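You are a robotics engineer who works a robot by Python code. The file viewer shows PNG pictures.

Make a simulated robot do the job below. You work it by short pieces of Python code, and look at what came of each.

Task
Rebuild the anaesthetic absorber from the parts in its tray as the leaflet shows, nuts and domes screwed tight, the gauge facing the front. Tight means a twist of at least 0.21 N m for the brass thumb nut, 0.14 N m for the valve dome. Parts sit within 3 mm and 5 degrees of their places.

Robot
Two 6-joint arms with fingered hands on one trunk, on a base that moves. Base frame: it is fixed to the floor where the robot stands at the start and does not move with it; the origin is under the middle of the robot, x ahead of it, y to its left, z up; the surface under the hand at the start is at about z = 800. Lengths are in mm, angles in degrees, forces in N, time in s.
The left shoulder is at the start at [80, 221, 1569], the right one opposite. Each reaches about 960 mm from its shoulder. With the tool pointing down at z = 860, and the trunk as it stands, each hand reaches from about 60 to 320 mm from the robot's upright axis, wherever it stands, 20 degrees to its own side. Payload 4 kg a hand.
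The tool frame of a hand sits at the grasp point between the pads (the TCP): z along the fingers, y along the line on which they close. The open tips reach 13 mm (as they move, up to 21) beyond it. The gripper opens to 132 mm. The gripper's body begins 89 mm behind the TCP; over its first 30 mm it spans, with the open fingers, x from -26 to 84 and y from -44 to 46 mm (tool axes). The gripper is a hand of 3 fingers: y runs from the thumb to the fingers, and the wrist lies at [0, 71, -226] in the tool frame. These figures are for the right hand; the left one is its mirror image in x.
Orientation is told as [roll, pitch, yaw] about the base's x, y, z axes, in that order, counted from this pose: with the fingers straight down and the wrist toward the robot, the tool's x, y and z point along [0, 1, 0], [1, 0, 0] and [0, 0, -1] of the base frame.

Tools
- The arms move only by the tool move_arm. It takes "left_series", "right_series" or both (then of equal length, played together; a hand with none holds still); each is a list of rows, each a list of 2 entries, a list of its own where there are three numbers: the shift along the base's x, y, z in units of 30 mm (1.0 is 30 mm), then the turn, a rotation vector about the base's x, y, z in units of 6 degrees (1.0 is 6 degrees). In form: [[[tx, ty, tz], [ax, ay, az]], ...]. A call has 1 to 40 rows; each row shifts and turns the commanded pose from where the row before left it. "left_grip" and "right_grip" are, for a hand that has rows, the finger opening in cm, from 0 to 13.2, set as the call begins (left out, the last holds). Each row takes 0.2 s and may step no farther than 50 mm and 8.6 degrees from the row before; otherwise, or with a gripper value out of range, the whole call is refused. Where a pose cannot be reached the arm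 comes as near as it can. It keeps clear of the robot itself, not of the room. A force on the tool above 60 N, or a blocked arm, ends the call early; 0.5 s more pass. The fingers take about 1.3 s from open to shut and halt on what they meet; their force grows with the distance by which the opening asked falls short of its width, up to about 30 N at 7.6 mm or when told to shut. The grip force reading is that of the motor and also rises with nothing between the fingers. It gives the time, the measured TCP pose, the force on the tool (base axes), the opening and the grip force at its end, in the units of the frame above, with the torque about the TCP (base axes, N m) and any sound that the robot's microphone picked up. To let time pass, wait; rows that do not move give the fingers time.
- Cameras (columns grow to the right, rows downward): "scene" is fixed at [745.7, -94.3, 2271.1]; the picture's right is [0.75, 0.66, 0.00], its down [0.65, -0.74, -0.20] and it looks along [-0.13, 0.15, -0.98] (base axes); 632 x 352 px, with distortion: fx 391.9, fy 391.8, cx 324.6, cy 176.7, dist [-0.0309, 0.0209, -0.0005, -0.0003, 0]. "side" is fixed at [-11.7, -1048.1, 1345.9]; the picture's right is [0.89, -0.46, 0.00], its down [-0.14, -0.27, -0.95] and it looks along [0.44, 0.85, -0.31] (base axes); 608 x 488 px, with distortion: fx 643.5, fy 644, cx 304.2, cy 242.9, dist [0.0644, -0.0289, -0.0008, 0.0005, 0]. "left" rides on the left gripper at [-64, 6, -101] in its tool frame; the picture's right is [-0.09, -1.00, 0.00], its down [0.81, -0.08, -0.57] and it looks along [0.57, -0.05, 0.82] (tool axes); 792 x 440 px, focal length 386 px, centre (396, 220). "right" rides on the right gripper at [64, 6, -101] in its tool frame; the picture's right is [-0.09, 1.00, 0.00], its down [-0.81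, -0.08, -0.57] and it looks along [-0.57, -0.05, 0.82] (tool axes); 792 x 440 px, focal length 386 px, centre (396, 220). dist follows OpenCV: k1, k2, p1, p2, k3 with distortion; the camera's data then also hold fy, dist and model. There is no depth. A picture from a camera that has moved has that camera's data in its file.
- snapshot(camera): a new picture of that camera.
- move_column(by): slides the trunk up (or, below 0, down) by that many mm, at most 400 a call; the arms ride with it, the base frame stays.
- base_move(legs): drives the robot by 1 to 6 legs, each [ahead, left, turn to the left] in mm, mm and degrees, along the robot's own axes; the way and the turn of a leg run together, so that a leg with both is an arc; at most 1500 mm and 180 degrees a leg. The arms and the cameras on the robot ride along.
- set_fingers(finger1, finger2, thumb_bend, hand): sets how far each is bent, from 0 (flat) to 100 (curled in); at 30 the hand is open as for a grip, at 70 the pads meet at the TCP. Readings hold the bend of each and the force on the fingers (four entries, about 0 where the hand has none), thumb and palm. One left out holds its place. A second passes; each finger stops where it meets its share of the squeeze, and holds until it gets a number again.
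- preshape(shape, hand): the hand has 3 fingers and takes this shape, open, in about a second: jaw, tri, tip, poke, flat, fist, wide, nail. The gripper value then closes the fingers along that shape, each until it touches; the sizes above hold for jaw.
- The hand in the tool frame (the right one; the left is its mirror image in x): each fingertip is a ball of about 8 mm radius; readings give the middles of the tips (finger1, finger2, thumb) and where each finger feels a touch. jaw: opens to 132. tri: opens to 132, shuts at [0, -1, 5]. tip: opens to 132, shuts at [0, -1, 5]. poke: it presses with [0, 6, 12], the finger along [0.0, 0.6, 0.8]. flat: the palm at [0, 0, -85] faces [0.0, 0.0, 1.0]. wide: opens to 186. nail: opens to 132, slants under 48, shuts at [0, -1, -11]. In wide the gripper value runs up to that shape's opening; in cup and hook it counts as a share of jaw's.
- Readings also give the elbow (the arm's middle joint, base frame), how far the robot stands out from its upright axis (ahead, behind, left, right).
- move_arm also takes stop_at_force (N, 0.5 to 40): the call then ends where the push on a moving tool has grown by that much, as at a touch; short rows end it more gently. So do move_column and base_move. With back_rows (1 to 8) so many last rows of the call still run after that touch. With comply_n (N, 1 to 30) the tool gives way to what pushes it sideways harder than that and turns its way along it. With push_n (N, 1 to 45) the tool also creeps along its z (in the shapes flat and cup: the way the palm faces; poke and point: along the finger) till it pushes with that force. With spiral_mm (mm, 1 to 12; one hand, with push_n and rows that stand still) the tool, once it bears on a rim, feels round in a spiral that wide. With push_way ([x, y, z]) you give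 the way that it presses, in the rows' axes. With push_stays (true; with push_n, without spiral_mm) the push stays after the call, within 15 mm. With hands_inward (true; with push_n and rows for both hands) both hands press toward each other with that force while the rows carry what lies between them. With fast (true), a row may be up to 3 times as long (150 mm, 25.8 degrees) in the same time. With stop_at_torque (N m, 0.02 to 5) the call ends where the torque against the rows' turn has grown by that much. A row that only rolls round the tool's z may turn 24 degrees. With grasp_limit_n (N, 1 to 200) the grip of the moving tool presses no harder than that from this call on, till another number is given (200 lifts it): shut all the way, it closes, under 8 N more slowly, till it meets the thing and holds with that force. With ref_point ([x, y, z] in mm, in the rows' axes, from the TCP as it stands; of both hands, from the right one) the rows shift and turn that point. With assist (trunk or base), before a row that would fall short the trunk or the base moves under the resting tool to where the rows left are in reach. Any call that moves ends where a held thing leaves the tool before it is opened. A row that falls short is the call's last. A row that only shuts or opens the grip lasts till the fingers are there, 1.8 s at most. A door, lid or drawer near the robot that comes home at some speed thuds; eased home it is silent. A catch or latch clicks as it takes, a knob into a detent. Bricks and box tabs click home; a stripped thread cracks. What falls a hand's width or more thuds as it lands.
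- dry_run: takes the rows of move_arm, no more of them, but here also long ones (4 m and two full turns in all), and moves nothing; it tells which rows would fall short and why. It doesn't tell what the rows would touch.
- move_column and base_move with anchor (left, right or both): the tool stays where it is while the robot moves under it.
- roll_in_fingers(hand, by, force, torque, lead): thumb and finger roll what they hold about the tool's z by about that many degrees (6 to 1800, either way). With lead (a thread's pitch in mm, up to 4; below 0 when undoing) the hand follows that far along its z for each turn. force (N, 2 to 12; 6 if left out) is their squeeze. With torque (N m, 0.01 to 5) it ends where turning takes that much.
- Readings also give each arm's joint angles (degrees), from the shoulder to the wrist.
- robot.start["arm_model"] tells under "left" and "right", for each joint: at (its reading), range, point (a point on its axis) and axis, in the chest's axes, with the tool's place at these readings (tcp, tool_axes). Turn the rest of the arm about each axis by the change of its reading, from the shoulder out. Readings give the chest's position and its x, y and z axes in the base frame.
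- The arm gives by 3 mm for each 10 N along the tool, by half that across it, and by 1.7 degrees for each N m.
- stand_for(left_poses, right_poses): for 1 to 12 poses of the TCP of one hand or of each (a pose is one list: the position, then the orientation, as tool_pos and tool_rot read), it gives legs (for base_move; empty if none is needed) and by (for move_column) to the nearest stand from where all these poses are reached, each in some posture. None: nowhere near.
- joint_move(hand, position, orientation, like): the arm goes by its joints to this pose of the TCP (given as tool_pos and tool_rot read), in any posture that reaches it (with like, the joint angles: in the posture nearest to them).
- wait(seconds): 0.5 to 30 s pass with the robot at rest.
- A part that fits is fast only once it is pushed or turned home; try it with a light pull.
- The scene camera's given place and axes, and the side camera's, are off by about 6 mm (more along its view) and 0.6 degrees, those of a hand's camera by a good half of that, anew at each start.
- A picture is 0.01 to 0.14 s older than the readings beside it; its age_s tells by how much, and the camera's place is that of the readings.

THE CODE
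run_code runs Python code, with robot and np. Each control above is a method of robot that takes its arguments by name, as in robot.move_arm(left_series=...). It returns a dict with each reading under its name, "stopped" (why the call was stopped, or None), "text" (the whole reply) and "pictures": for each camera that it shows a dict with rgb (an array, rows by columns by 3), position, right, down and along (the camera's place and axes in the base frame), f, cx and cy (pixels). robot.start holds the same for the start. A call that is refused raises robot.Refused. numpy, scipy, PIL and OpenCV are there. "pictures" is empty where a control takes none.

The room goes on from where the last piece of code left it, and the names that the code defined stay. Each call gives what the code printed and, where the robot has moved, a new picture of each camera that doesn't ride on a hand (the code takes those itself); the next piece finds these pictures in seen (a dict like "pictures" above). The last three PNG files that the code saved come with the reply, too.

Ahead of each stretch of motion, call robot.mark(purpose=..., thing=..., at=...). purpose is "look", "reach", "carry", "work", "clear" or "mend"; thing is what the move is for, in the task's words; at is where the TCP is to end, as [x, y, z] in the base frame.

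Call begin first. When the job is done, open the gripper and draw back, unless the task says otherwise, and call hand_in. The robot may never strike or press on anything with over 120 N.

Request:
begin()

```text
The code runs in /workdir/runs/start0.
t: 0.0
left_tool_pos: [649.9, 275.1, 1016.2]
left_tool_rot: [0.0, 0.2, 0.0]
left_wrist_force: [-0.5, 0.3, 0.8]
left_wrist_torque: [-0.01, 0.01, 0.0]
left_grip_width: 131.8
left_grasp_force: 0.0
left_shape: jaw
left_bend: [30.0, 30.0, 30.0]
left_finger forces: [0.0, 0.0, 0.0, 0.2, 0.0, 0.0]
left_fingertips: [[-11.2, 73.7, 5.3], [11.3, 73.7, 4.8], [0.0, -75.1, 3.5]]
left_joint angles: [5.0, 51.0, 0.0, 25.1, -3.5, -116.0, -5.4]
left_elbow: [394.6, 246.5, 1362.4]
right_tool_pos: [628.3, -264.2, 985.5]
right_tool_rot: [0.1, 0.2, 0.1]
right_wrist_force: [0.0, -0.3, 0.3]
right_wrist_torque: [-0.03, 0.0, 0.0]
right_grip_width: 132.1
right_grasp_force: 0.1
right_shape: jaw
right_bend: [30.0, 30.0, 30.0]
right_finger forces: [0.0, 0.0, 0.0, 0.0, 0.1, 0.1]
right_fingertips: [[12.1, 73.3, 4.9], [-12.5, 74.2, 4.4], [-0.2, -75.4, 3.4]]
right_joint angles: [4.0, 45.2, 0.0, 31.2, -2.8, -116.1, -4.3]
right_elbow: [370.6, -241.3, 1329.5]
trunk travel left (down, up): [-821.0, 19.0]
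robot x, y, heading: [0.3, -0.9, 0.2]
stands out: [778.0, 290.0, 318.0, 305.0]
chest position: [7.0, -0.2, 1568.2]
chest axes: [[1.0, 0.0, -0.0039], [0.0, 1.0, 0.0], [0.0039, 0.0, 1.0]]
at 0 s; pictures: scene, side
```

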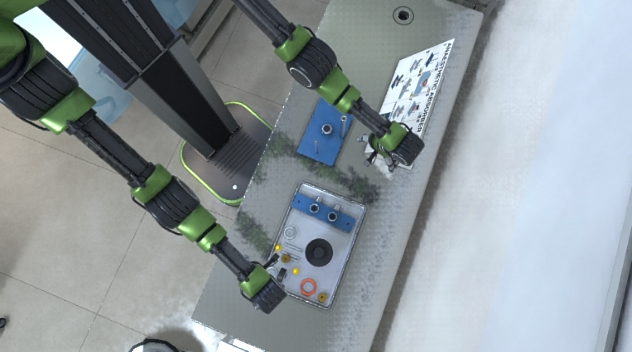

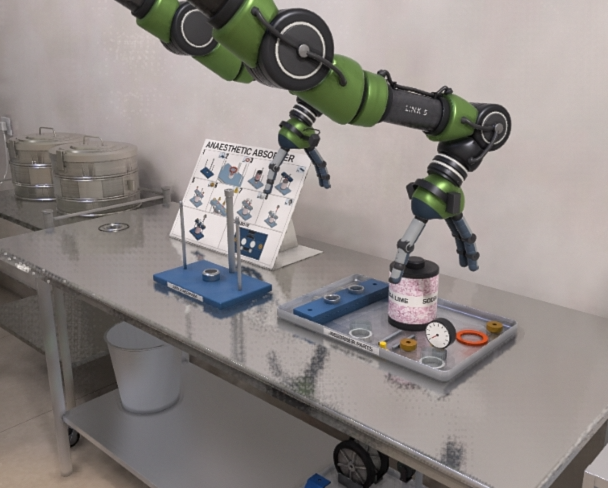

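```python
from PIL import Image
import os, json
print(robot.start.keys())
def snap(c):
    r=robot.snapshot(camera=c)
    return r['pictures'][c]
def save(p,name,sc=1,crop=None):
    im=Image.fromarray(p['rgb'] if isinstance(p,dict) else p)
    if crop: im=im.crop(crop)
    if sc!=1: im=im.resize((int(im.width*sc),int(im.height*sc)),Image.LANCZOS)
    im.save(name)
P0={c:snap(c) for c in ['left','right','scene','side']}
for c in P0: print(c,{k:v for k,v in P0[c].items() if k!='rgb'})
save(P0['left'],'l.png',2);save(P0['right'],'r.png',2);save(P0['side'],'s.png',4,(130,120,540,410))
print(robot.start['arm_model'])
```

```text
dict_keys(['stopped', 'text', 't', 'left_tool_pos', 'left_tool_rot', 'left_wrist_force', 'left_wrist_torque', 'left_grip_width', 'left_grasp_force', 'left_shape', 'left_bend', 'left_finger forces', 'left_fingertips', 'left_joint angles', 'left_elbow', 'right_tool_pos', 'right_tool_rot', 'right_wrist_force', 'right_wrist_torque', 'right_grip_width', 'right_grasp_force', 'right_shape', 'right_bend', 'right_finger forces', 'right_fingertips', 'right_joint angles', 'right_elbow', 'trunk travel left (down, up)', 'robot x, y, heading', 'stands out', 'chest position', 'chest axes', 'pictures', 'arm_model'])
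left {'position': array([ 657.6,  210. , 1116.8]), 'right': array([-0.9956, -0.0941,  0.0051]), 'down': array([-0.0741,  0.8148,  0.575 ]), 'along': array([-0.0583,  0.5721, -0.8181]), 'f': 386.0, 'cx': 396.0, 'cy': 220.0, 'age_s': 0.111}
right {'position': array([ 633.7, -197.5, 1088.2]), 'right': array([ 0.9956, -0.0934, -0.0012]), 'down': array([-0.0757, -0.8143,  0.5755]), 'along': array([-0.0548, -0.5728, -0.8178]), 'f': 386.0, 'cx': 396.0, 'cy': 220.0, 'age_s': 0.112}
scene {'position': array([ 745.7,  -94.3, 2271.1]), 'right': array([0.7508, 0.6605, 0.    ]), 'down': array([ 0.647 , -0.7355, -0.2009]), 'along': array([-0.1327,  0.1509, -0.9796]), 'f': 391.9, 'cx': 324.6, 'cy': 176.7, 'fy': 391.8, 'dist': array([-0.0309,  0.0209, -0.0005, -0.0003,  0.    ]), 'model': 'radial', 'age_s': 0.133}
side {'position': array([  -11.7, -1048.1,  1345.9]), 'right': array([ 0.8893, -0.4572,  0.    ]), 'down': array([-0.1401, -0.2724, -0.9519]), 'along': array([ 0.4353,  0.8466, -0.3063]), 'f': 643.5, 'cx': 304.2, 'cy': 242.9, 'fy': 644.0, 'dist': array([ 0.0644, -0.0289, -0.0008,  0.0005,  0.    ]), 'model': 'radial', 'age_s': 0.126}
{'left': {'at': [4.96, 51.02, 0.0, 25.14, -3.53, -116.0, -5.36], 'range': [[-107.0, 107.0], [-66.0, 124.0], [0.0, 0.0], [2.0, 147.0], [-164.0, 164.0], [-115.0, 115.0], [-172.0, 172.0]], 'point': [[73.5, 220.8, 104.1], [73.9, 220.8, 0.4], [161.3, 228.3, -70.0], [388.9, 248.0, -204.7], [485.9, 256.4, -267.4], [711.1, 275.9, -322.2], [666.3, 275.9, -376.0]], 'axis': [[-0.0039, 0.0, 1.0], [0.0864, -0.9963, 0.0003], [0.0, 0.0, 0.0], [0.0864, -0.9963, 0.0003], [-0.9682, -0.0839, 0.2355], [0.0718, -0.9956, -0.0596], [0.6397, 0.0001, 0.7686]], 'slides': [False, False, False, False, False, False, False], 'tcp': [641.3, 275.9, -548.0], 'tool_axes': [[0.0, 1.0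, -0.0001], [1.0, 0.0, 0.004], [0.004, -0.0001, -1.0]]}, 'right': {'at': [3.98, 45.17, 0.0, 31.19, -2.83, -116.12, -4.31], 'range': [[-107.0, 107.0], [-66.0, 124.0], [0.0, 0.0], [2.0, 147.0], [-164.0, 164.0], [-115.0, 115.0], [-172.0, 172.0]], 'point': [[73.5, -220.9, 104.0], [73.9, -220.9, 0.4], [153.8, -226.4, -78.6], [366.8, -241.2, -235.9], [464.2, -248.0, -298.2], [689.9, -263.7, -352.1], [645.2, -263.7, -406.0]], 'axis': [[0.0039, 0.0, -1.0], [-0.0695, -0.9976, -0.0003], [0.0, 0.0, 0.0], [-0.0695, -0.9976, -0.0003], [0.9704, -0.0675, -0.232], [-0.058, -0.9972, 0.0478], [-0.6379, 0.0002, -0.7701]], 'slides': [False, False, False, False, False, False, False], 'tcp': [620.6, -263.7, -578.2], 'tool_axes': [[0.0, 1.0, 0.0002], [1.0, 0.0, 0.0064], [0.0064, 0.0002, -1.0]]}}
at 0 s; pictures: l.png, r.png, s.png
```

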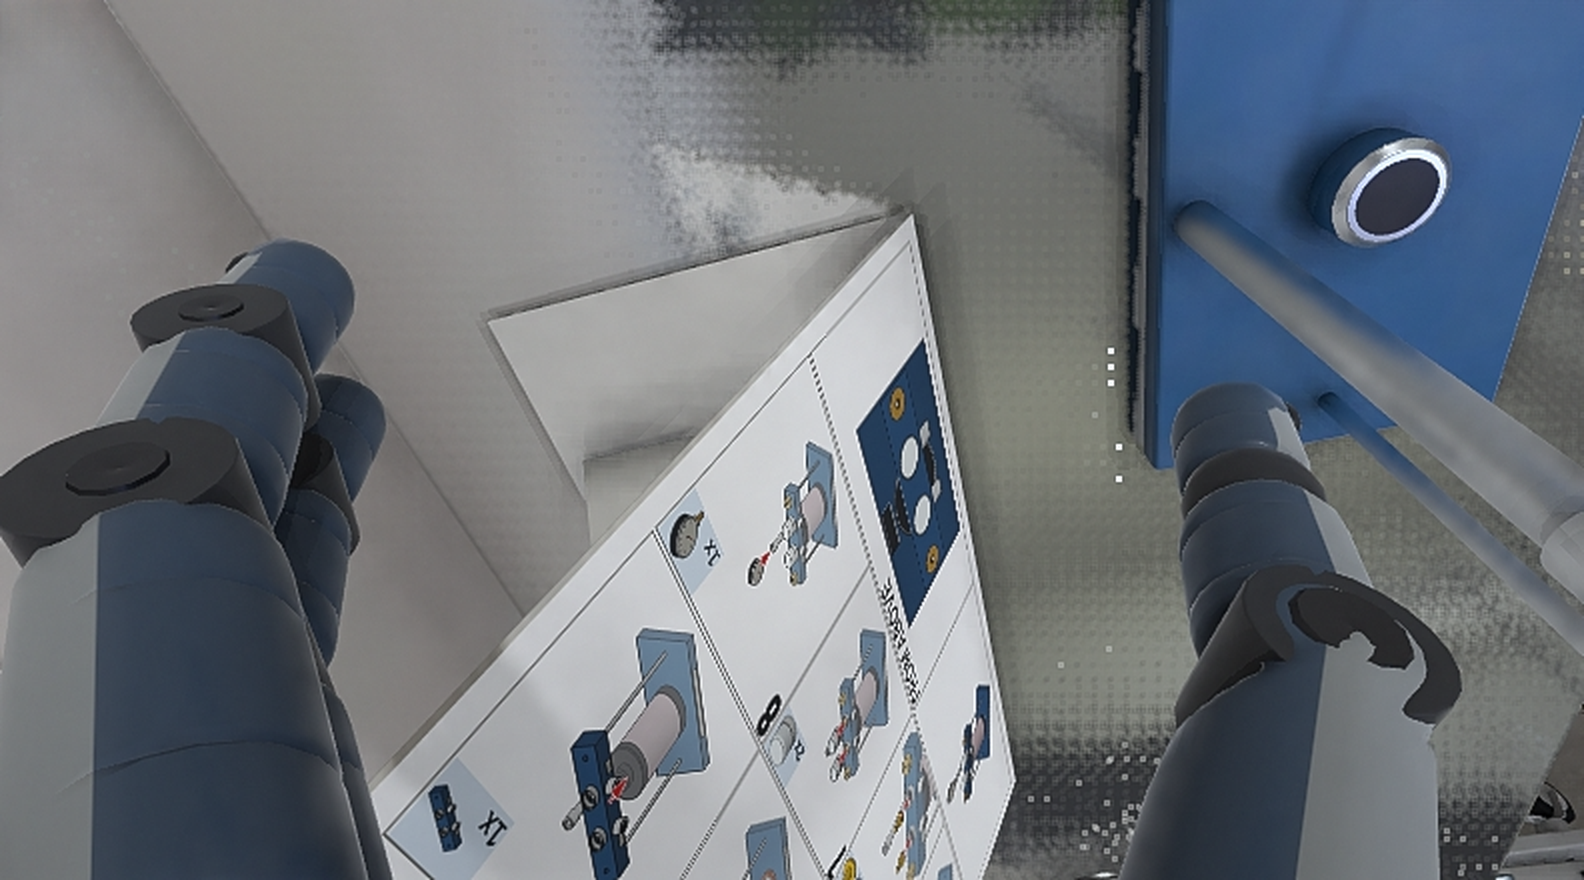

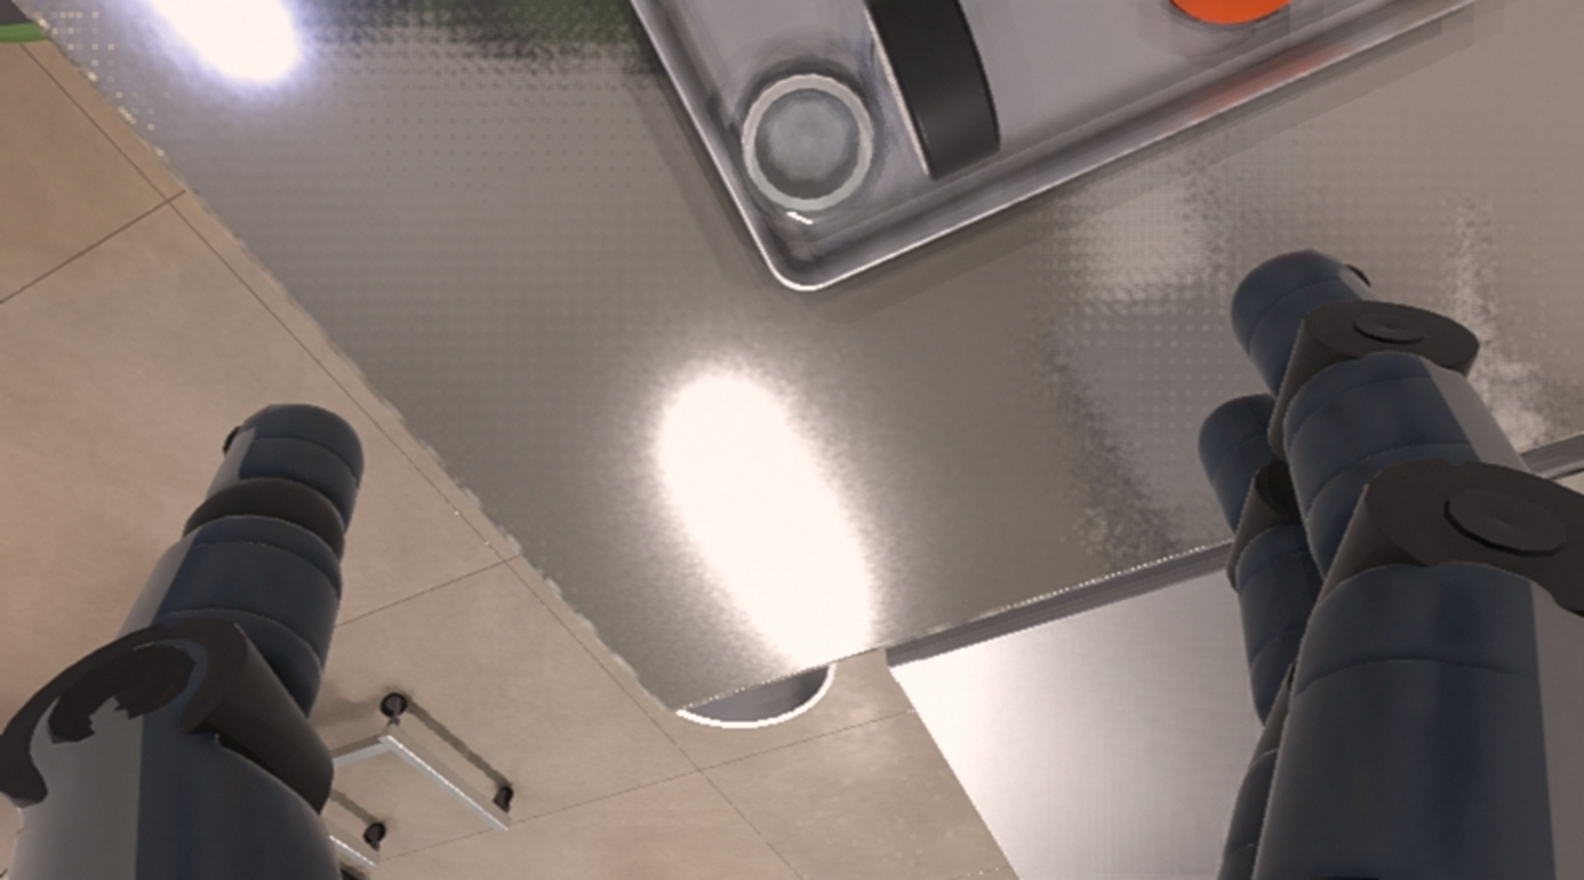

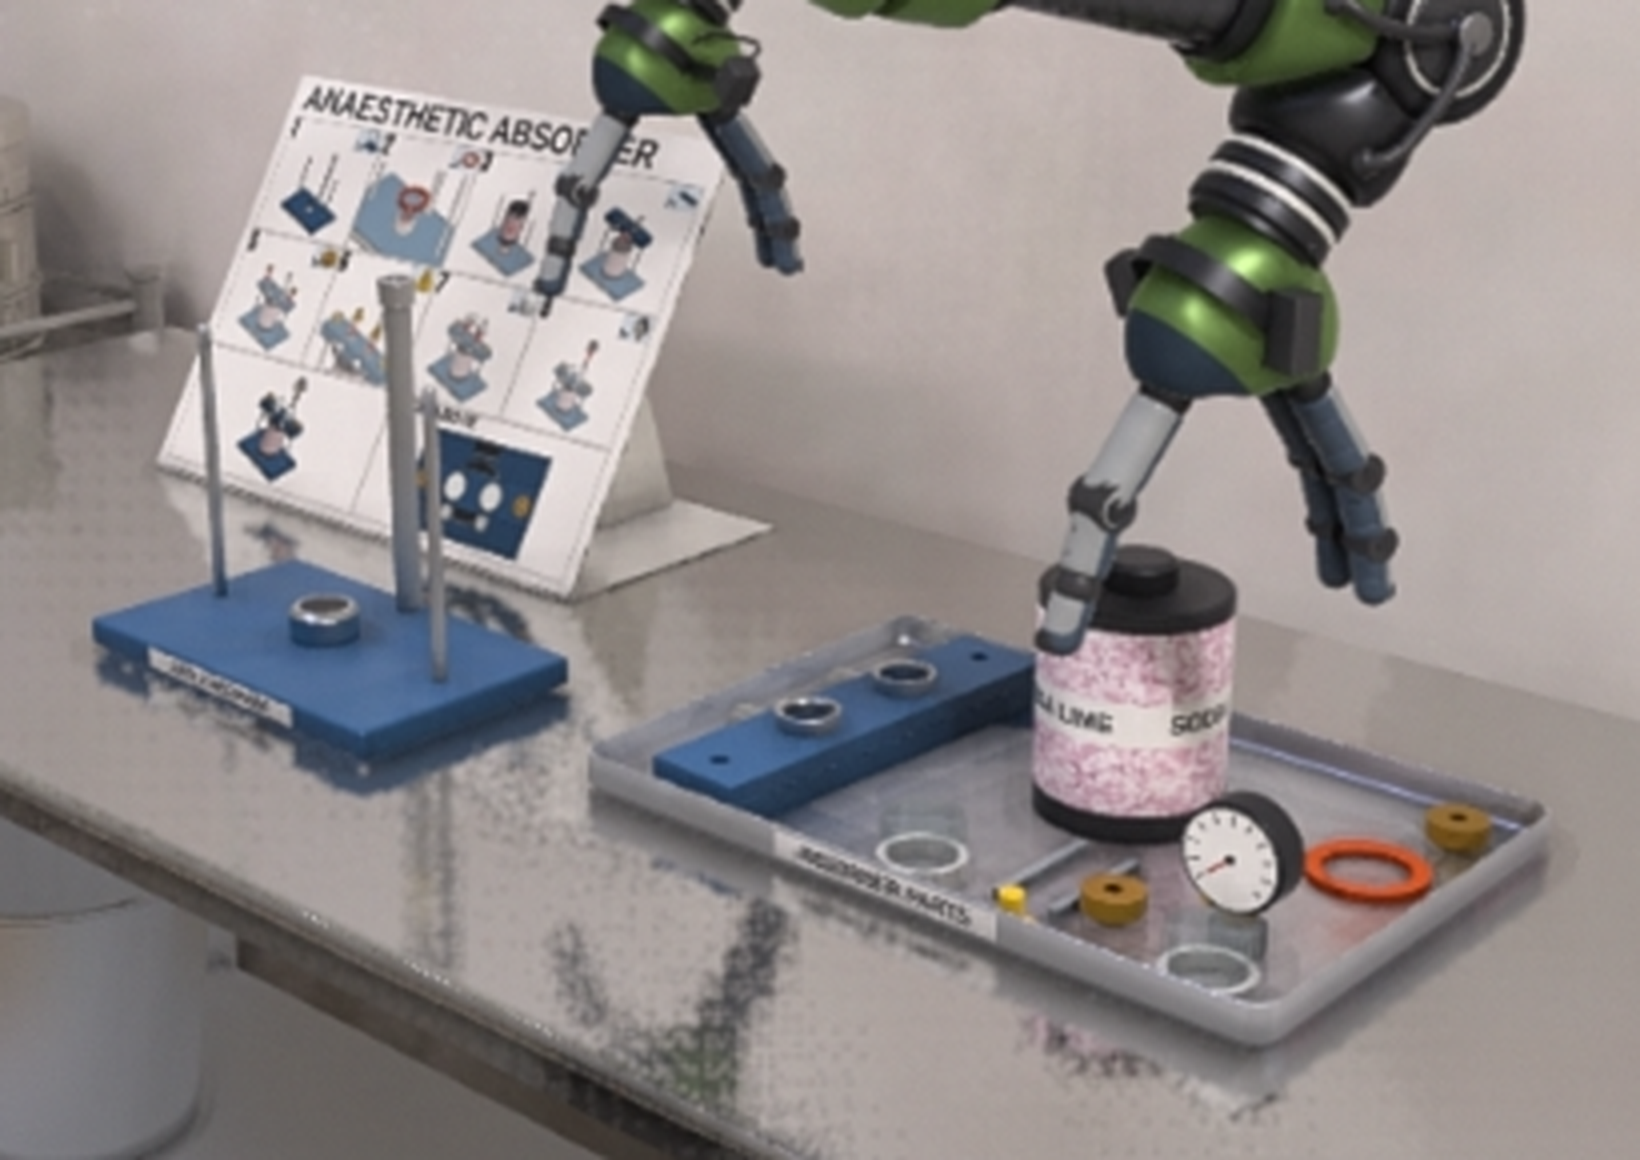

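```python
import time
def avg(c,n=6):
    ps=[snap(c) for i in range(n)]
    p=dict(ps[0]); p['rgb']=np.mean([q['rgb'].astype(float) for q in ps],0).round().astype(np.uint8)
    print(c,np.abs(ps[0]['rgb'].astype(float)-ps[-1]['rgb']).mean())
    return p
A0={c:avg(c) for c in ['left','right','scene','side']}
save(A0['scene'],'a.png',6,(250,80,400,330))
save(A0['scene'],'b.png',9,(360,25,470,150))
save(A0['side'],'c.png',9,(165,130,320,280))
```

```text
left 6.319497053872054
right 2.131015648913376
scene 0.883375887034906
side 0.8380945319240725
at 0 s; pictures: a.png, b.png, c.png
```

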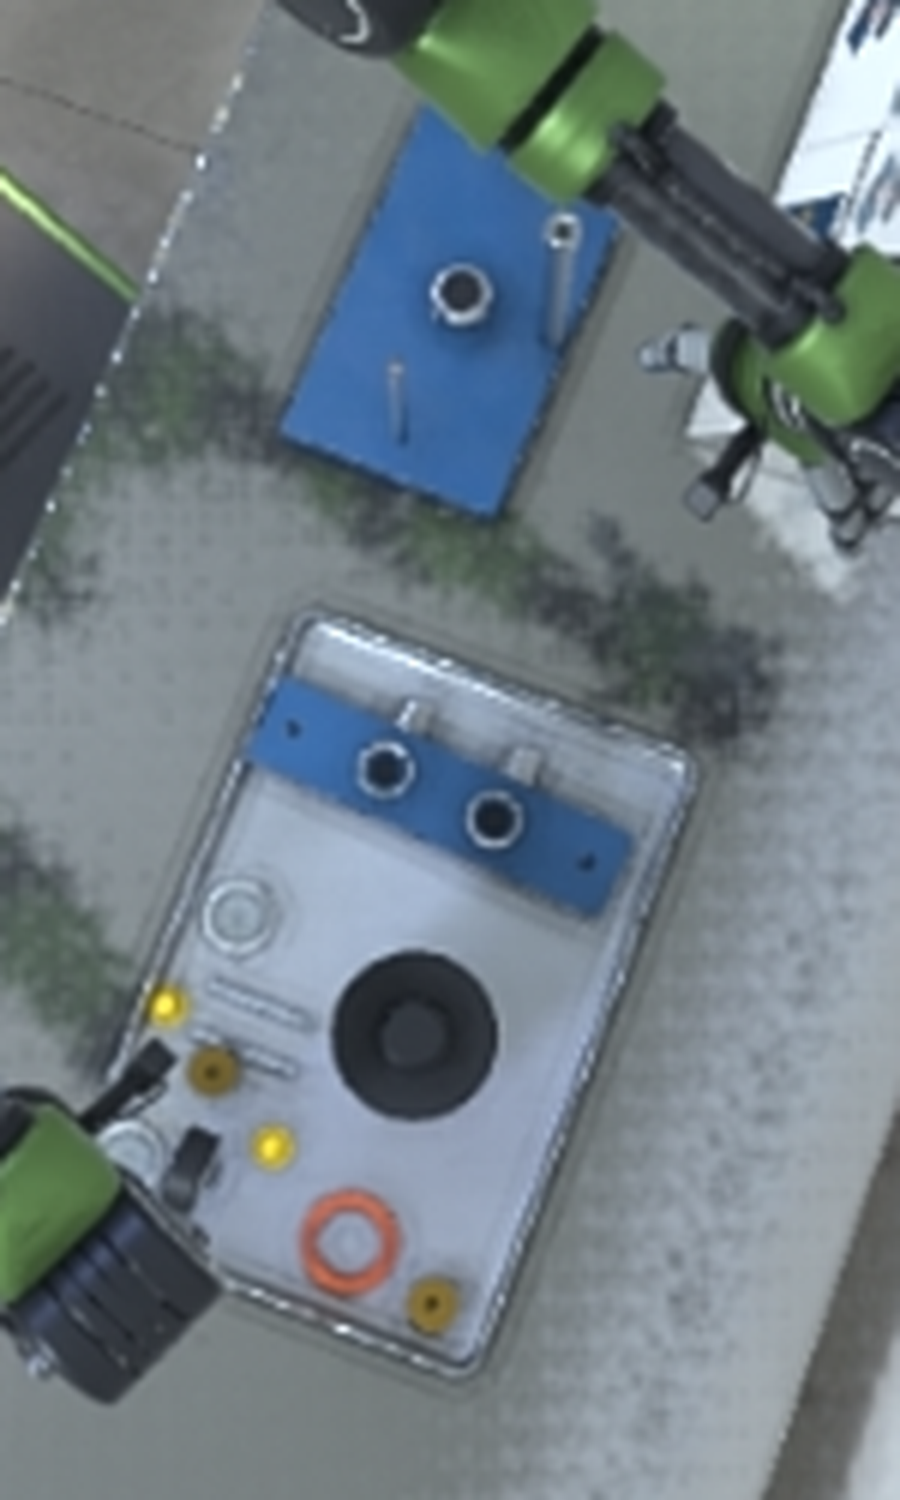

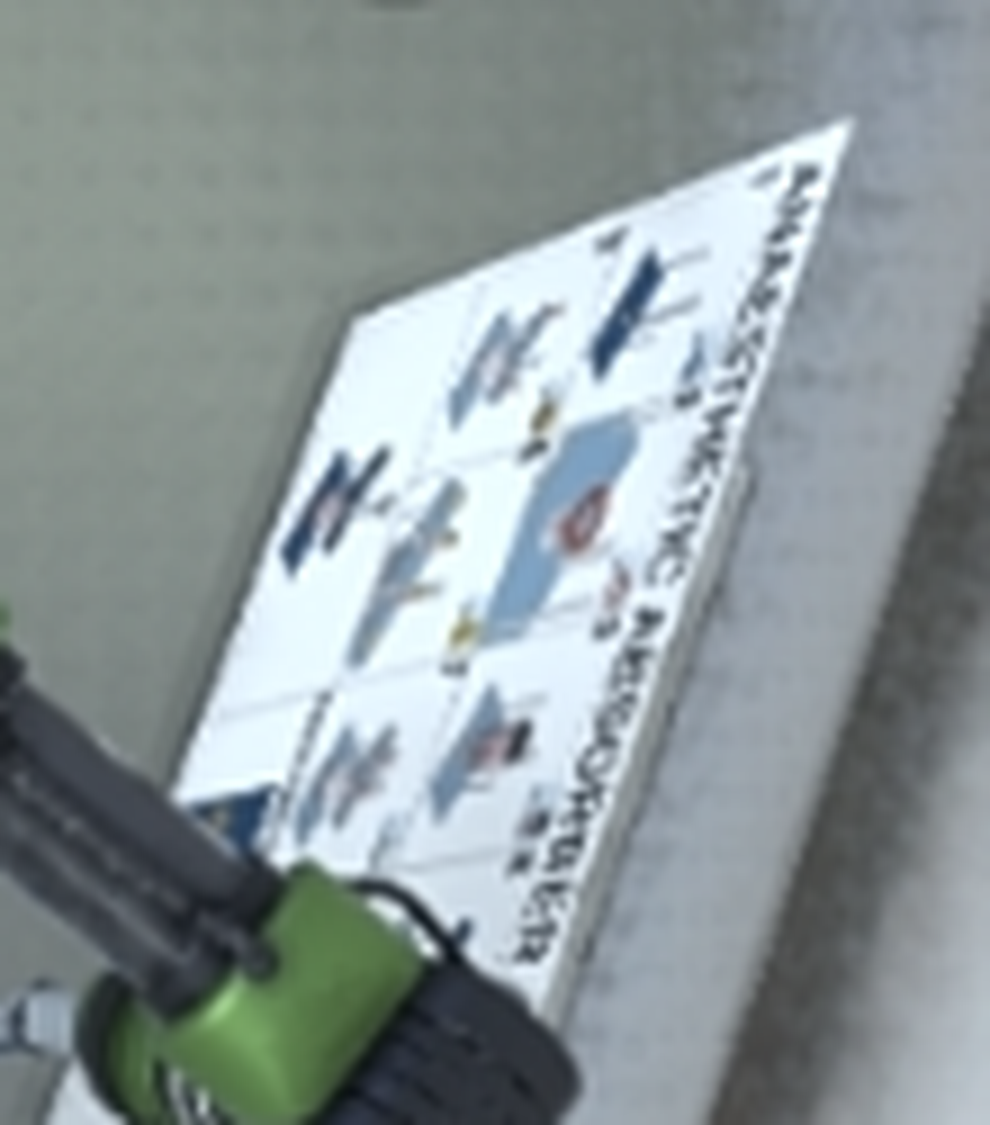

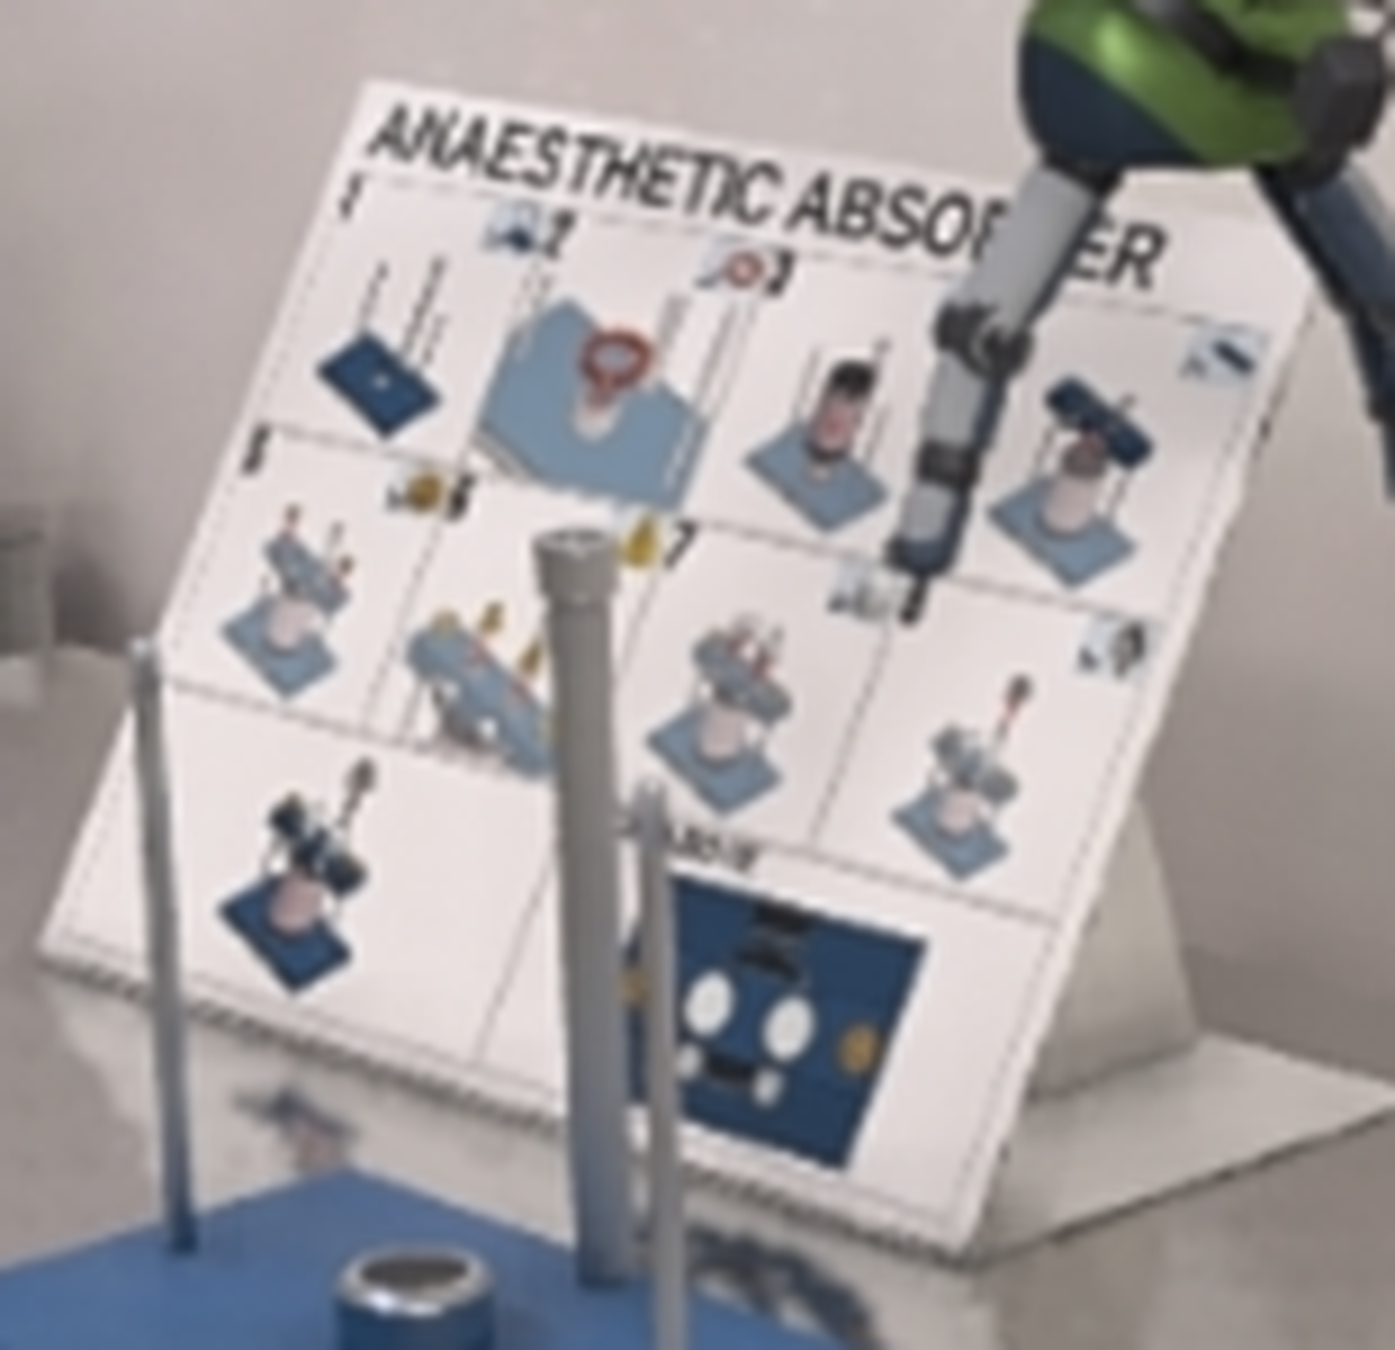

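```python
import cv2
from scipy.spatial.transform import Rotation as Rot
from scipy.optimize import least_squares
np.set_printoptions(precision=2,suppress=True,linewidth=160)
def KD(p):
    K=np.array([[p['f'],0,p['cx']],[0,p.get('fy',p['f']),p['cy']],[0,0,1.]])
    return K,np.array(p.get('dist',np.zeros(5)),float)
def CR(p):
    R=np.array([p['right'],p['down'],p['along']],float)
    u,s,vt=np.linalg.svd(R); return u@vt
def ray(p,uv):
    K,D=KD(p); n=cv2.undistortPoints(np.array([[uv]],float),K,D)[0,0]
    d=CR(p).T@np.array([n[0],n[1],1]); return np.array(p['position'],float),d/np.linalg.norm(d)
def atz(p,uv,z):
    o,d=ray(p,uv); return o+d*(z-o[2])/d[2]
def proj(p,X):
    X=np.atleast_2d(np.array(X,float)); K,D=KD(p)
    c=(X-p['position'])@CR(p).T
    return cv2.projectPoints(c,np.zeros(3),np.zeros(3),K,D)[0][:,0,:]
def tri(obs):
    A=np.zeros((3,3));b=np.zeros(3);rs=[]
    for p,uv in obs:
        o,d=ray(p,uv);M=np.eye(3)-np.outer(d,d);A+=M;b+=M@o;rs.append((o,M))
    X=np.linalg.solve(A,b); return X,[round(float(np.linalg.norm(M@(X-o))),1) for o,M in rs]
def un(x,y,sc,x0,y0): return (x0+x/sc-0.5,y0+y/sc-0.5)
sc=lambda x,y:(A0['scene'],un(x,y,6,250,80))
sd=lambda x,y:(A0['side'],un(x,y,4,130,120))
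lf=lambda x,y:(A0['left'],un(x,y,2,0,0))
rt=lambda x,y:(A0['right'],un(x,y,2,0,0))
pts={'spigot':[sc(462,292),sd(325,605),lf(1397,193)],
'post top':[sc(562,230),sd(397,281)],
'post foot':[sc(556,343),sd(408,608),lf(1195,222)],
'rodR top':[sc(396,367),sd(430,393)],
'rodR foot':[sc(400,440),sd(439,680)],
'rodL foot':[sd(221,595),lf(1327,402)],
'base FR':[sc(281,434),sd(362,742)],
'base BR':[sc(493,516),sd(568,660)],
'base BL':[sd(293,560),lf(1160,467)],
'head h1':[sc(293,728),sd(720,760)],
'head h2':[sc(587,861),sd(979,657)],
'seat1':[sc(385,769),sd(808,709)],
'seat2':[sc(494,819),sd(904,672)],
'can top':[sc(414,1035),sd(1143,556)],
'nut1':[sc(212,1072),sd(1113,888)],
'nut2':[sc(432,1303),sd(1459,817)],
'ring':[sc(350,1242),sd(1368,866)],
'disc1':[sc(167,1004),sd(1012,891)],
'dome1':[sc(238,915),sd(923,853)],
'dome2':[sd(1207,970),rt(807,142)],
'gauge':[sc(190,1168),sd(1243,852)],
}
for k,v in pts.items(): print(k,*tri(v))
save(A0['left'],'a.png',4,(170,190,530,440))
save(A0['side'],'b.png',9,(340,280,520,385))
```

```text
spigot [429.86 275.54 835.71] [1.6, 0.6, 1.3]
post top [ 487.56  293.72 1014.15] [0.9, 0.9]
post foot [490.2  296.91 816.62] [5.9, 2.9, 3.4]
rodR top [462.28 179.56 979.97] [1.9, 1.9]
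rodR foot [461.44 179.07 817.87] [1.6, 1.6]
rodL foot [396.09 373.73 816.97] [2.2, 2.2]
base FR [399.98 132.84 811.11] [1.7, 1.7]
base BR [538.97 181.05 815.02] [1.0, 1.0]
base BL [456.6  419.05 814.73] [1.5, 1.5]
head h1 [536.98  -4.9  827.48] [0.4, 0.4]
head h2 [727.37  52.89 828.01] [0.3, 0.3]
seat1 [597.49  13.08 836.63] [0.6, 0.6]
seat2 [667.88  34.09 836.67] [0.6, 0.6]
can top [719.83 -95.75 933.96] [0.3, 0.3]
nut1 [ 639.63 -192.8   817.68] [0.6, 0.6]
nut2 [ 829.8  -206.51  818.61] [0.3, 0.3]
ring [ 769.68 -213.11  808.91] [0.1, 0.1]
disc1 [ 592.33 -180.94  821.64] [0.2, 0.2]
dome1 [ 587.77 -112.96  812.13] [0.2, 0.2]
dome2 [ 632.79 -266.68  813.56] [1.3, 1.3]
gauge [ 670.65 -240.93  849.65] [0.6, 0.6]
at 0 s; pictures: a.png, b.png
```

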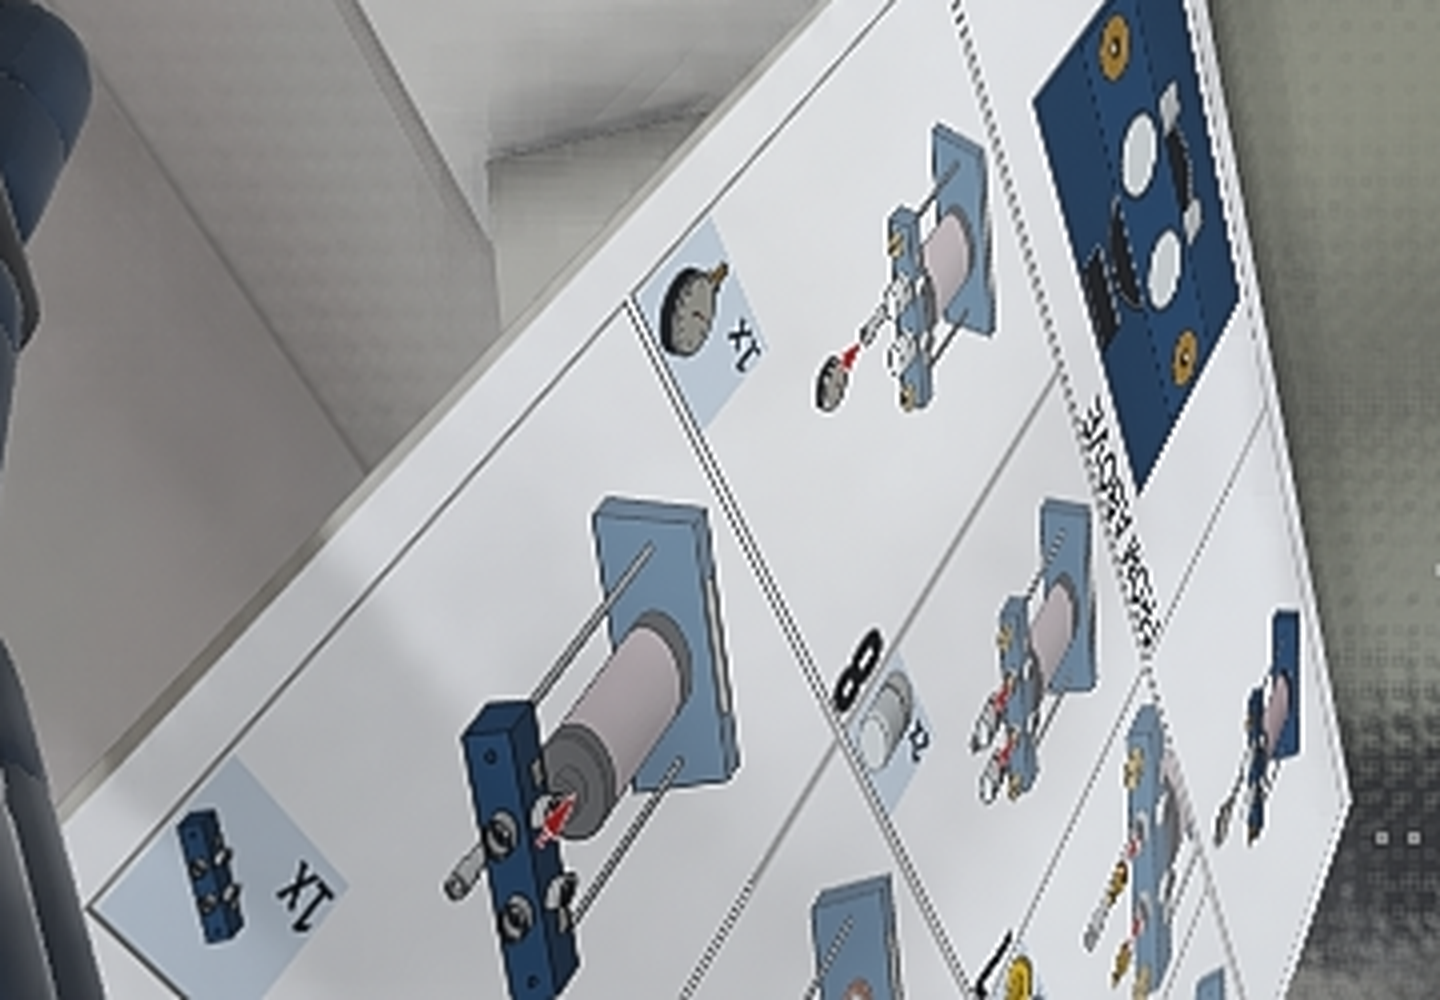

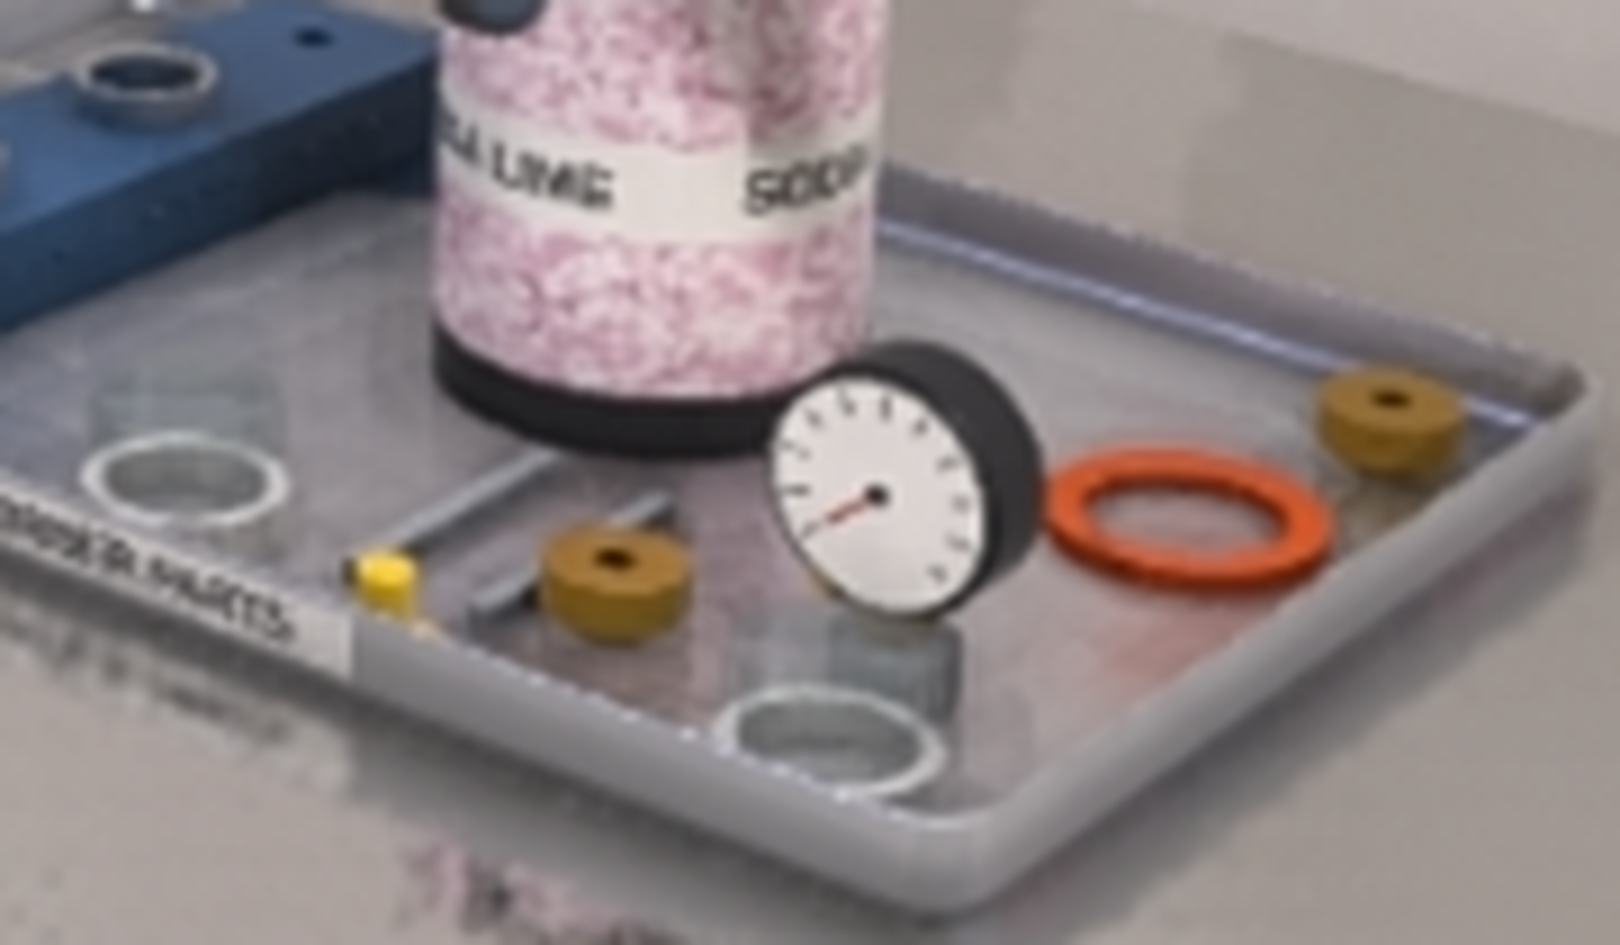

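```python
C0=np.array([429.5,276.,0]); TH=18.5
def Rz(a): return Rot.from_euler('z',a,degrees=True).as_matrix()
def loc(X): return (np.array(X,float)-C0)@Rz(TH)
def wor(L): return C0+np.array(L,float)@Rz(TH).T
S=A0['scene']
for uv in [(295,80),(250,183),(192,319),(330,2)]: print('edge',loc(atz(S,uv,800)))
for uv in [(240,104),(255,113),(270,127),(238,203),(222,201),(182,165),(181,148),(205,115)]: print('base',atz(S,uv,150))
print('leaflet BR',loc(tri([sd(570,597),lf(912,213)])[0]))
print('leaflet TL',loc(tri([sd(303,76),(S,un(853,117,9,360,25))])[0]))
print('leaflet BL',loc(tri([sd(158,465),(S,un(355,318,9,360,25))])[0]))
for uv in [(66,470),(200,440)]: print('side floor',loc(atz(A0['side'],uv,0)))
AM=robot.start['arm_model']
R0=np.array([[0,1,0],[1,0,0],[0,0,-1.]]).T
def RT(rpy): return Rot.from_euler('xyz',rpy,degrees=True).as_matrix()@R0
def fk(h,q):
    m=AM[h]; R=np.eye(3);t=np.zeros(3);pts=[]
    for i in range(7):
        p=np.array(m['point'][i]);a=np.array(m['axis'][i],float)
        pts.append(R@p+t)
        if np.linalg.norm(a)<.5: continue
        Ri=Rot.from_rotvec(a/np.linalg.norm(a)*np.radians(q[i]-m['at'][i])).as_matrix()
        t=t+R@(p-Ri@p);R=R@Ri
    return R@np.array(m['tcp'])+t,R@np.array(m['tool_axes']).T,pts
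def ik(h,pos,R,chest,head,q0):
    Rc=Rz(head); p=Rc.T@(np.array(pos)-chest); Rr=Rc.T@R
    idx=[0,1,3,4,5,6]; rg=np.array(AM[h]['range'])[idx]
    def f(x):
        q=np.zeros(7);q[idx]=x;a,b,_=fk(h,q)
        return np.r_[a-p,Rot.from_matrix(b@Rr.T).as_rotvec()*200]
    s=least_squares(f,np.clip(np.array(q0,float)[idx],rg[:,0]+.1,rg[:,1]-.1),bounds=(rg[:,0],rg[:,1]),max_nfev=40)
    q=np.zeros(7);q[idx]=s.x
    return q,np.linalg.norm(s.fun)
def sweep(h,pos,chest,head,yaws):
    q=np.array(AM[h]['at']);out=[]
    for y in yaws:
        q,e=ik(h,pos,RT([0,0,y]),chest,head,q);out.append((y,q.round(0),round(e,1)))
    return out
ch=wor([-470,-125,1300])
for nm,pos in [('nut2',[830,-206,812]),('asm',[430,276,830]),('asmHi',[430,276,1080])]:
    print(nm)
    for o in sweep('right',pos,ch,18.5,range(20,240,30)): print('  ',*o)
```

```text
edge [-199.93  148.04  800.  ]
edge [-188.   -306.78  800.  ]
edge [-170.7  -838.67  800.  ]
edge [-207.06  532.5   800.  ]
base [-189.35  231.52  150.  ]
base [-86.61 248.75 150.  ]
base [ 35.35 243.94 150.  ]
base [ 200.35 -189.9   150.  ]
base [ 126.93 -239.95  150.  ]
base [-182.79 -243.08  150.  ]
base [-257.45 -177.8   150.  ]
base [-294.11   50.81  150.  ]
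leaflet BR [170.34 -20.01 800.81]
leaflet TL [ 305.55  399.95 1059.48]
leaflet BL [156.15 396.24 798.48]
side floor [-99.88 682.1    0.  ]
side floor [296.15 499.09   0.  ]
nut2
   20 [  19.   64.    0.   12.  -14. -106.  -20.] 37.4
   50 [ 17.  63.   0.  12. -29. -98. -46.] 25.0
   80 [ 15.  63.   0.  12. -39. -86. -70.] 5.3
   110 [ 15.  67.   0.   2. -43. -67. -90.] 15.8
   140 [  17.   67.    0.    2.  -36.  -51. -120.] 36.4
   170 [  20.   67.    0.    2.   -9.  -40. -166.] 47.4
   200 [  16.   66.    0.    2.  -17.  -36. -172.] 91.7
   230 [  11.   62.    0.    2.  -35.  -27. -172.] 166.8
asm
   20 [ -37.   66.    0.    2.   23. -114.   36.] 55.9
   50 [ -40.   66.    0.    2.    6. -115.    9.] 51.3
   80 [ -43.   66.    0.    2.  -12. -115.  -19.] 51.3
   110 [ -47.   66.    0.    2.  -28. -111.  -45.] 61.1
   140 [ -49.   66.    0.    2.  -38. -100.  -69.] 80.3
   170 [-50.  65.   0.   2. -41. -86. -93.] 103.6
   200 [ -48.   66.    0.    2.  -34.  -71. -122.] 125.8
   230 [ -43.   66.    0.    2.  -10.  -60. -164.] 138.9
asmHi
   20 [ -40.   85.    0.    2.   29. -115.   61.] 150.2
   50 [ -42.   84.    0.    2.   10. -115.   22.] 181.4
   80 [ -41.   84.    0.    2.  -18. -115.  -40.] 172.3
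   110 [ -44.   86.    0.    2.  -33. -115.  -70.] 138.2
   140 [ -47.   87.    0.    2.  -41. -115.  -90.] 121.5
   170 [ -48.   87.    0.    2.  -40. -108. -111.] 139.3
   200 [ -46.   88.    0.    2.  -29.  -96. -138.] 159.5
   230 [ -43.   89.    0.    2.   -8.  -88. -169.] 170.6
at 0 s; pictures: none, as the robot has not moved
```

```python
for h in AM: AM[h]['range'][3][0]=14
def sweep(h,pos,chest,head,yaws):
    q=np.array([0,20,0,80,0,-80,0.]);out=[]
    for y in yaws:
        q,e=ik(h,pos,RT([0,0,y]),chest,head,q);out.append((y,q.round(0),round(e,1)))
    return out
def okr(h,pos,ch,hd):
    o=sweep(h,pos,ch,hd,range(-60,250,15))
    return ''.join('#' if e<1 else '.' for y,q,e in o)
print(' '*8,list(range(-60,250,15)))
for st in [[-470,-125,1300],[-470,-125,1400],[-470,-25,1300],[-470,-25,1400],[-470,75,1350]]:
    ch=wor(st);print(st)
    for nm,pos in [('nut2',[830,-206,812]),('ring',[770,-213,810]),('disc1',[592,-181,812]),('head',[632,24,820]),('asm',[430,276,825]),('asmTop',[430,276,970]),('asmHi',[430,276,1100]),('nutL',[396,374,975])]:
        print('  %-7s'%nm,okr('right',pos,ch,18.5))
```

```text
[-60, -45, -30, -15, 0, 15, 30, 45, 60, 75, 90, 105, 120, 135, 150, 165, 180, 195, 210, 225, 240]
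[-470, -125, 1300]
  nut2    ..........######.....
  ring    ###...##########.....
  disc1   ..........######.....
  head    #..........#######...
  asm     ###...........######.
  asmTop  #...............####.
  asmHi   ...................#.
  nutL    ###............#####.
[-470, -125, 1400]
  nut2    .............###.....
  ring    ..........######.....
  disc1   .........#######.....
  head    ###.......########...
  asm     #####.......########.
  asmTop  ###...........######.
  asmHi   #...............####.
  nutL    ####..........######.
[-470, -25, 1300]
  nut2    ............###......
  ring    .........######......
  disc1   .........######......
  head    ...........######....
  asm     ##............#####..
  asmTop  ................###..
  asmHi   .....................
  nutL    #...............####.
[-470, -25, 1400]
  nut2    .....................
  ring    ...........####......
  disc1   ........#######......
  head    ##.......########....
  asm     ####........#######..
  asmTop  ##............#####..
  asmHi   ................###..
  nutL    ###...........######.
[-470, 75, 1350]
  nut2    .....................
  ring    .............##......
  disc1   .......########.....#
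  head    .........#######.....
  asm     ##..........#######..
  asmTop  ..............####...
  asmHi   .....................
  nutL    #..............####..
at 0 s; pictures: none, as the robot has not moved
```

```python
# closed-form-ish quick check: wrist bend and reach
def quick(pos,R,sh):
    w=np.array(pos)+R@np.array([0,70.5,-226]); d=w-sh; L=np.linalg.norm(d)
    l1,l2=377.,344.
    if L>l1+l2-4: return None
    az=np.arctan2(d[1],d[0]); pit=np.arctan2(d[2],np.hypot(d[0],d[1]))
    b=np.arccos((L*L+l2*l2-l1*l1)/(2*L*l2)); fp=pit+b
    f=np.array([np.cos(fp)*np.cos(az),np.cos(fp)*np.sin(az),np.sin(fp)])
    a=R@np.array([0,-0.64,0.77]); return np.degrees(np.arccos(f@a)),L,np.degrees(az)
def okq(pos,sh):
    s=''
    for y in range(0,250,10):
        o=quick(pos,RT([0,0,y]),sh)
        s+='-' if o is None else ('.' if o[0]>112 else ('x' if abs((y-o[2])%360-180)<8 else '#'))
    return s
T=[('nut2',[830,-206,812]),('ring',[770,-213,810]),('disc1',[592,-181,812]),('disc1Hi',[592,-181,950]),('head',[632,24,820]),('asm',[430,276,825]),('asmTop',[430,276,970]),('asmHi',[430,276,1040]),('gau',[488,294,1080]),('nutL',[396,374,975]),('nutR',[462,180,975])]
for v,zs in [(-125,[1400,1470,1540]),(-225,[1400,1450,1500]),(-300,[1400,1450,1500])]:
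    print('v',v,zs); print(' '*9,'   '.join(['0    50   100  150  200  ']*3))
    for nm,pos in T:
        print('  %-7s'%nm,'   '.join(okq(pos,wor([-470+74,v-221,z])) for z in zs))
```

```text
v -125 [1400, 1470, 1540]
          0    50   100  150  200     0    50   100  150  200     0    50   100  150  200  
  nut2    --------------####x####--   -------------------------   -------------------------
  ring    ---------########xx######   -------------####xx#####-   -------------------------
  disc1   ......############x######   ...###############x######   ##################x######
  disc1Hi ..........########x######   ........##########x######   ......############x######
  head    .......#############xx###   #---################xx###   -----------#########xx###
  asm     ##........##############x   ##--------##############x   ----------------########x
  asmTop  ...............#########x   .............###########x   ##.........#############x
  asmHi   ................########x   ...............#########x   .............###########x
  gau     ................#######xx   ...............########xx   .............##########xx
  nutL    ..............###########   ####.----#.##############   #-------------###########
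  nutR    ...............########x#   .............##########x#   ............###########x#
v -225 [1400, 1450, 1500]
          0    50   100  150  200     0    50   100  150  200     0    50   100  150  200  
  nut2    ------------######xx#####   ---------------###xx###--   -------------------------
  ring    -------###########xx#####   ----------########xx#####   -------------#####xx#####
  disc1   ........###########x#####   ......#############x#####   ###################x#####
  disc1Hi ...........########x#####   ..........#########x#####   .........##########x#####
  head    .......##############xx##   #-----###############xx##   -----------##########xx##
  asm     --------------##########x   -----------------#######x   --------------------####x
  asmTop  ..............##########x   ##..........############x   ###---------############x
  asmHi   ................########x   ...............#########x   #............###########x
  gau     ...............#########x   ....-----.....##########x   ##---------#############x
  nutL    ----------------#########   -----------------########   -------------------######
  nutR    ...............#########x   ..............##########x   .............###########x
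v -300 [1400, 1450, 1500]
          0    50   100  150  200     0    50   100  150  200     0    50   100  150  200  
  nut2    ------------#######x#####   --------------#####x#####   -------------------------
  ring    ------#############xx####   ----------#########xx####   -------------######xx####
  disc1   .........###########xx###   .......#############xx###   ####################xx###
  disc1Hi ............########xx###   ...........#########xx###   ..........##########xx###
  head    ######################x##   -----------###########x##   --------------########x##
  asm     -------------------######   ----------------------###   -------------------------
  asmTop  #-------------###########   ----------------#########   -----------------########
  asmHi   #..---------..###########   ##------------###########   ---------------##########
  gau     ---------------#########x   ----------------########x   -----------------#######x
  nutL    ----------------------###   ------------------------#   -------------------------
  nutR    ...............#########x   #............###########x   ###........#############x
at 0 s; pictures: none, as the robot has not moved
```

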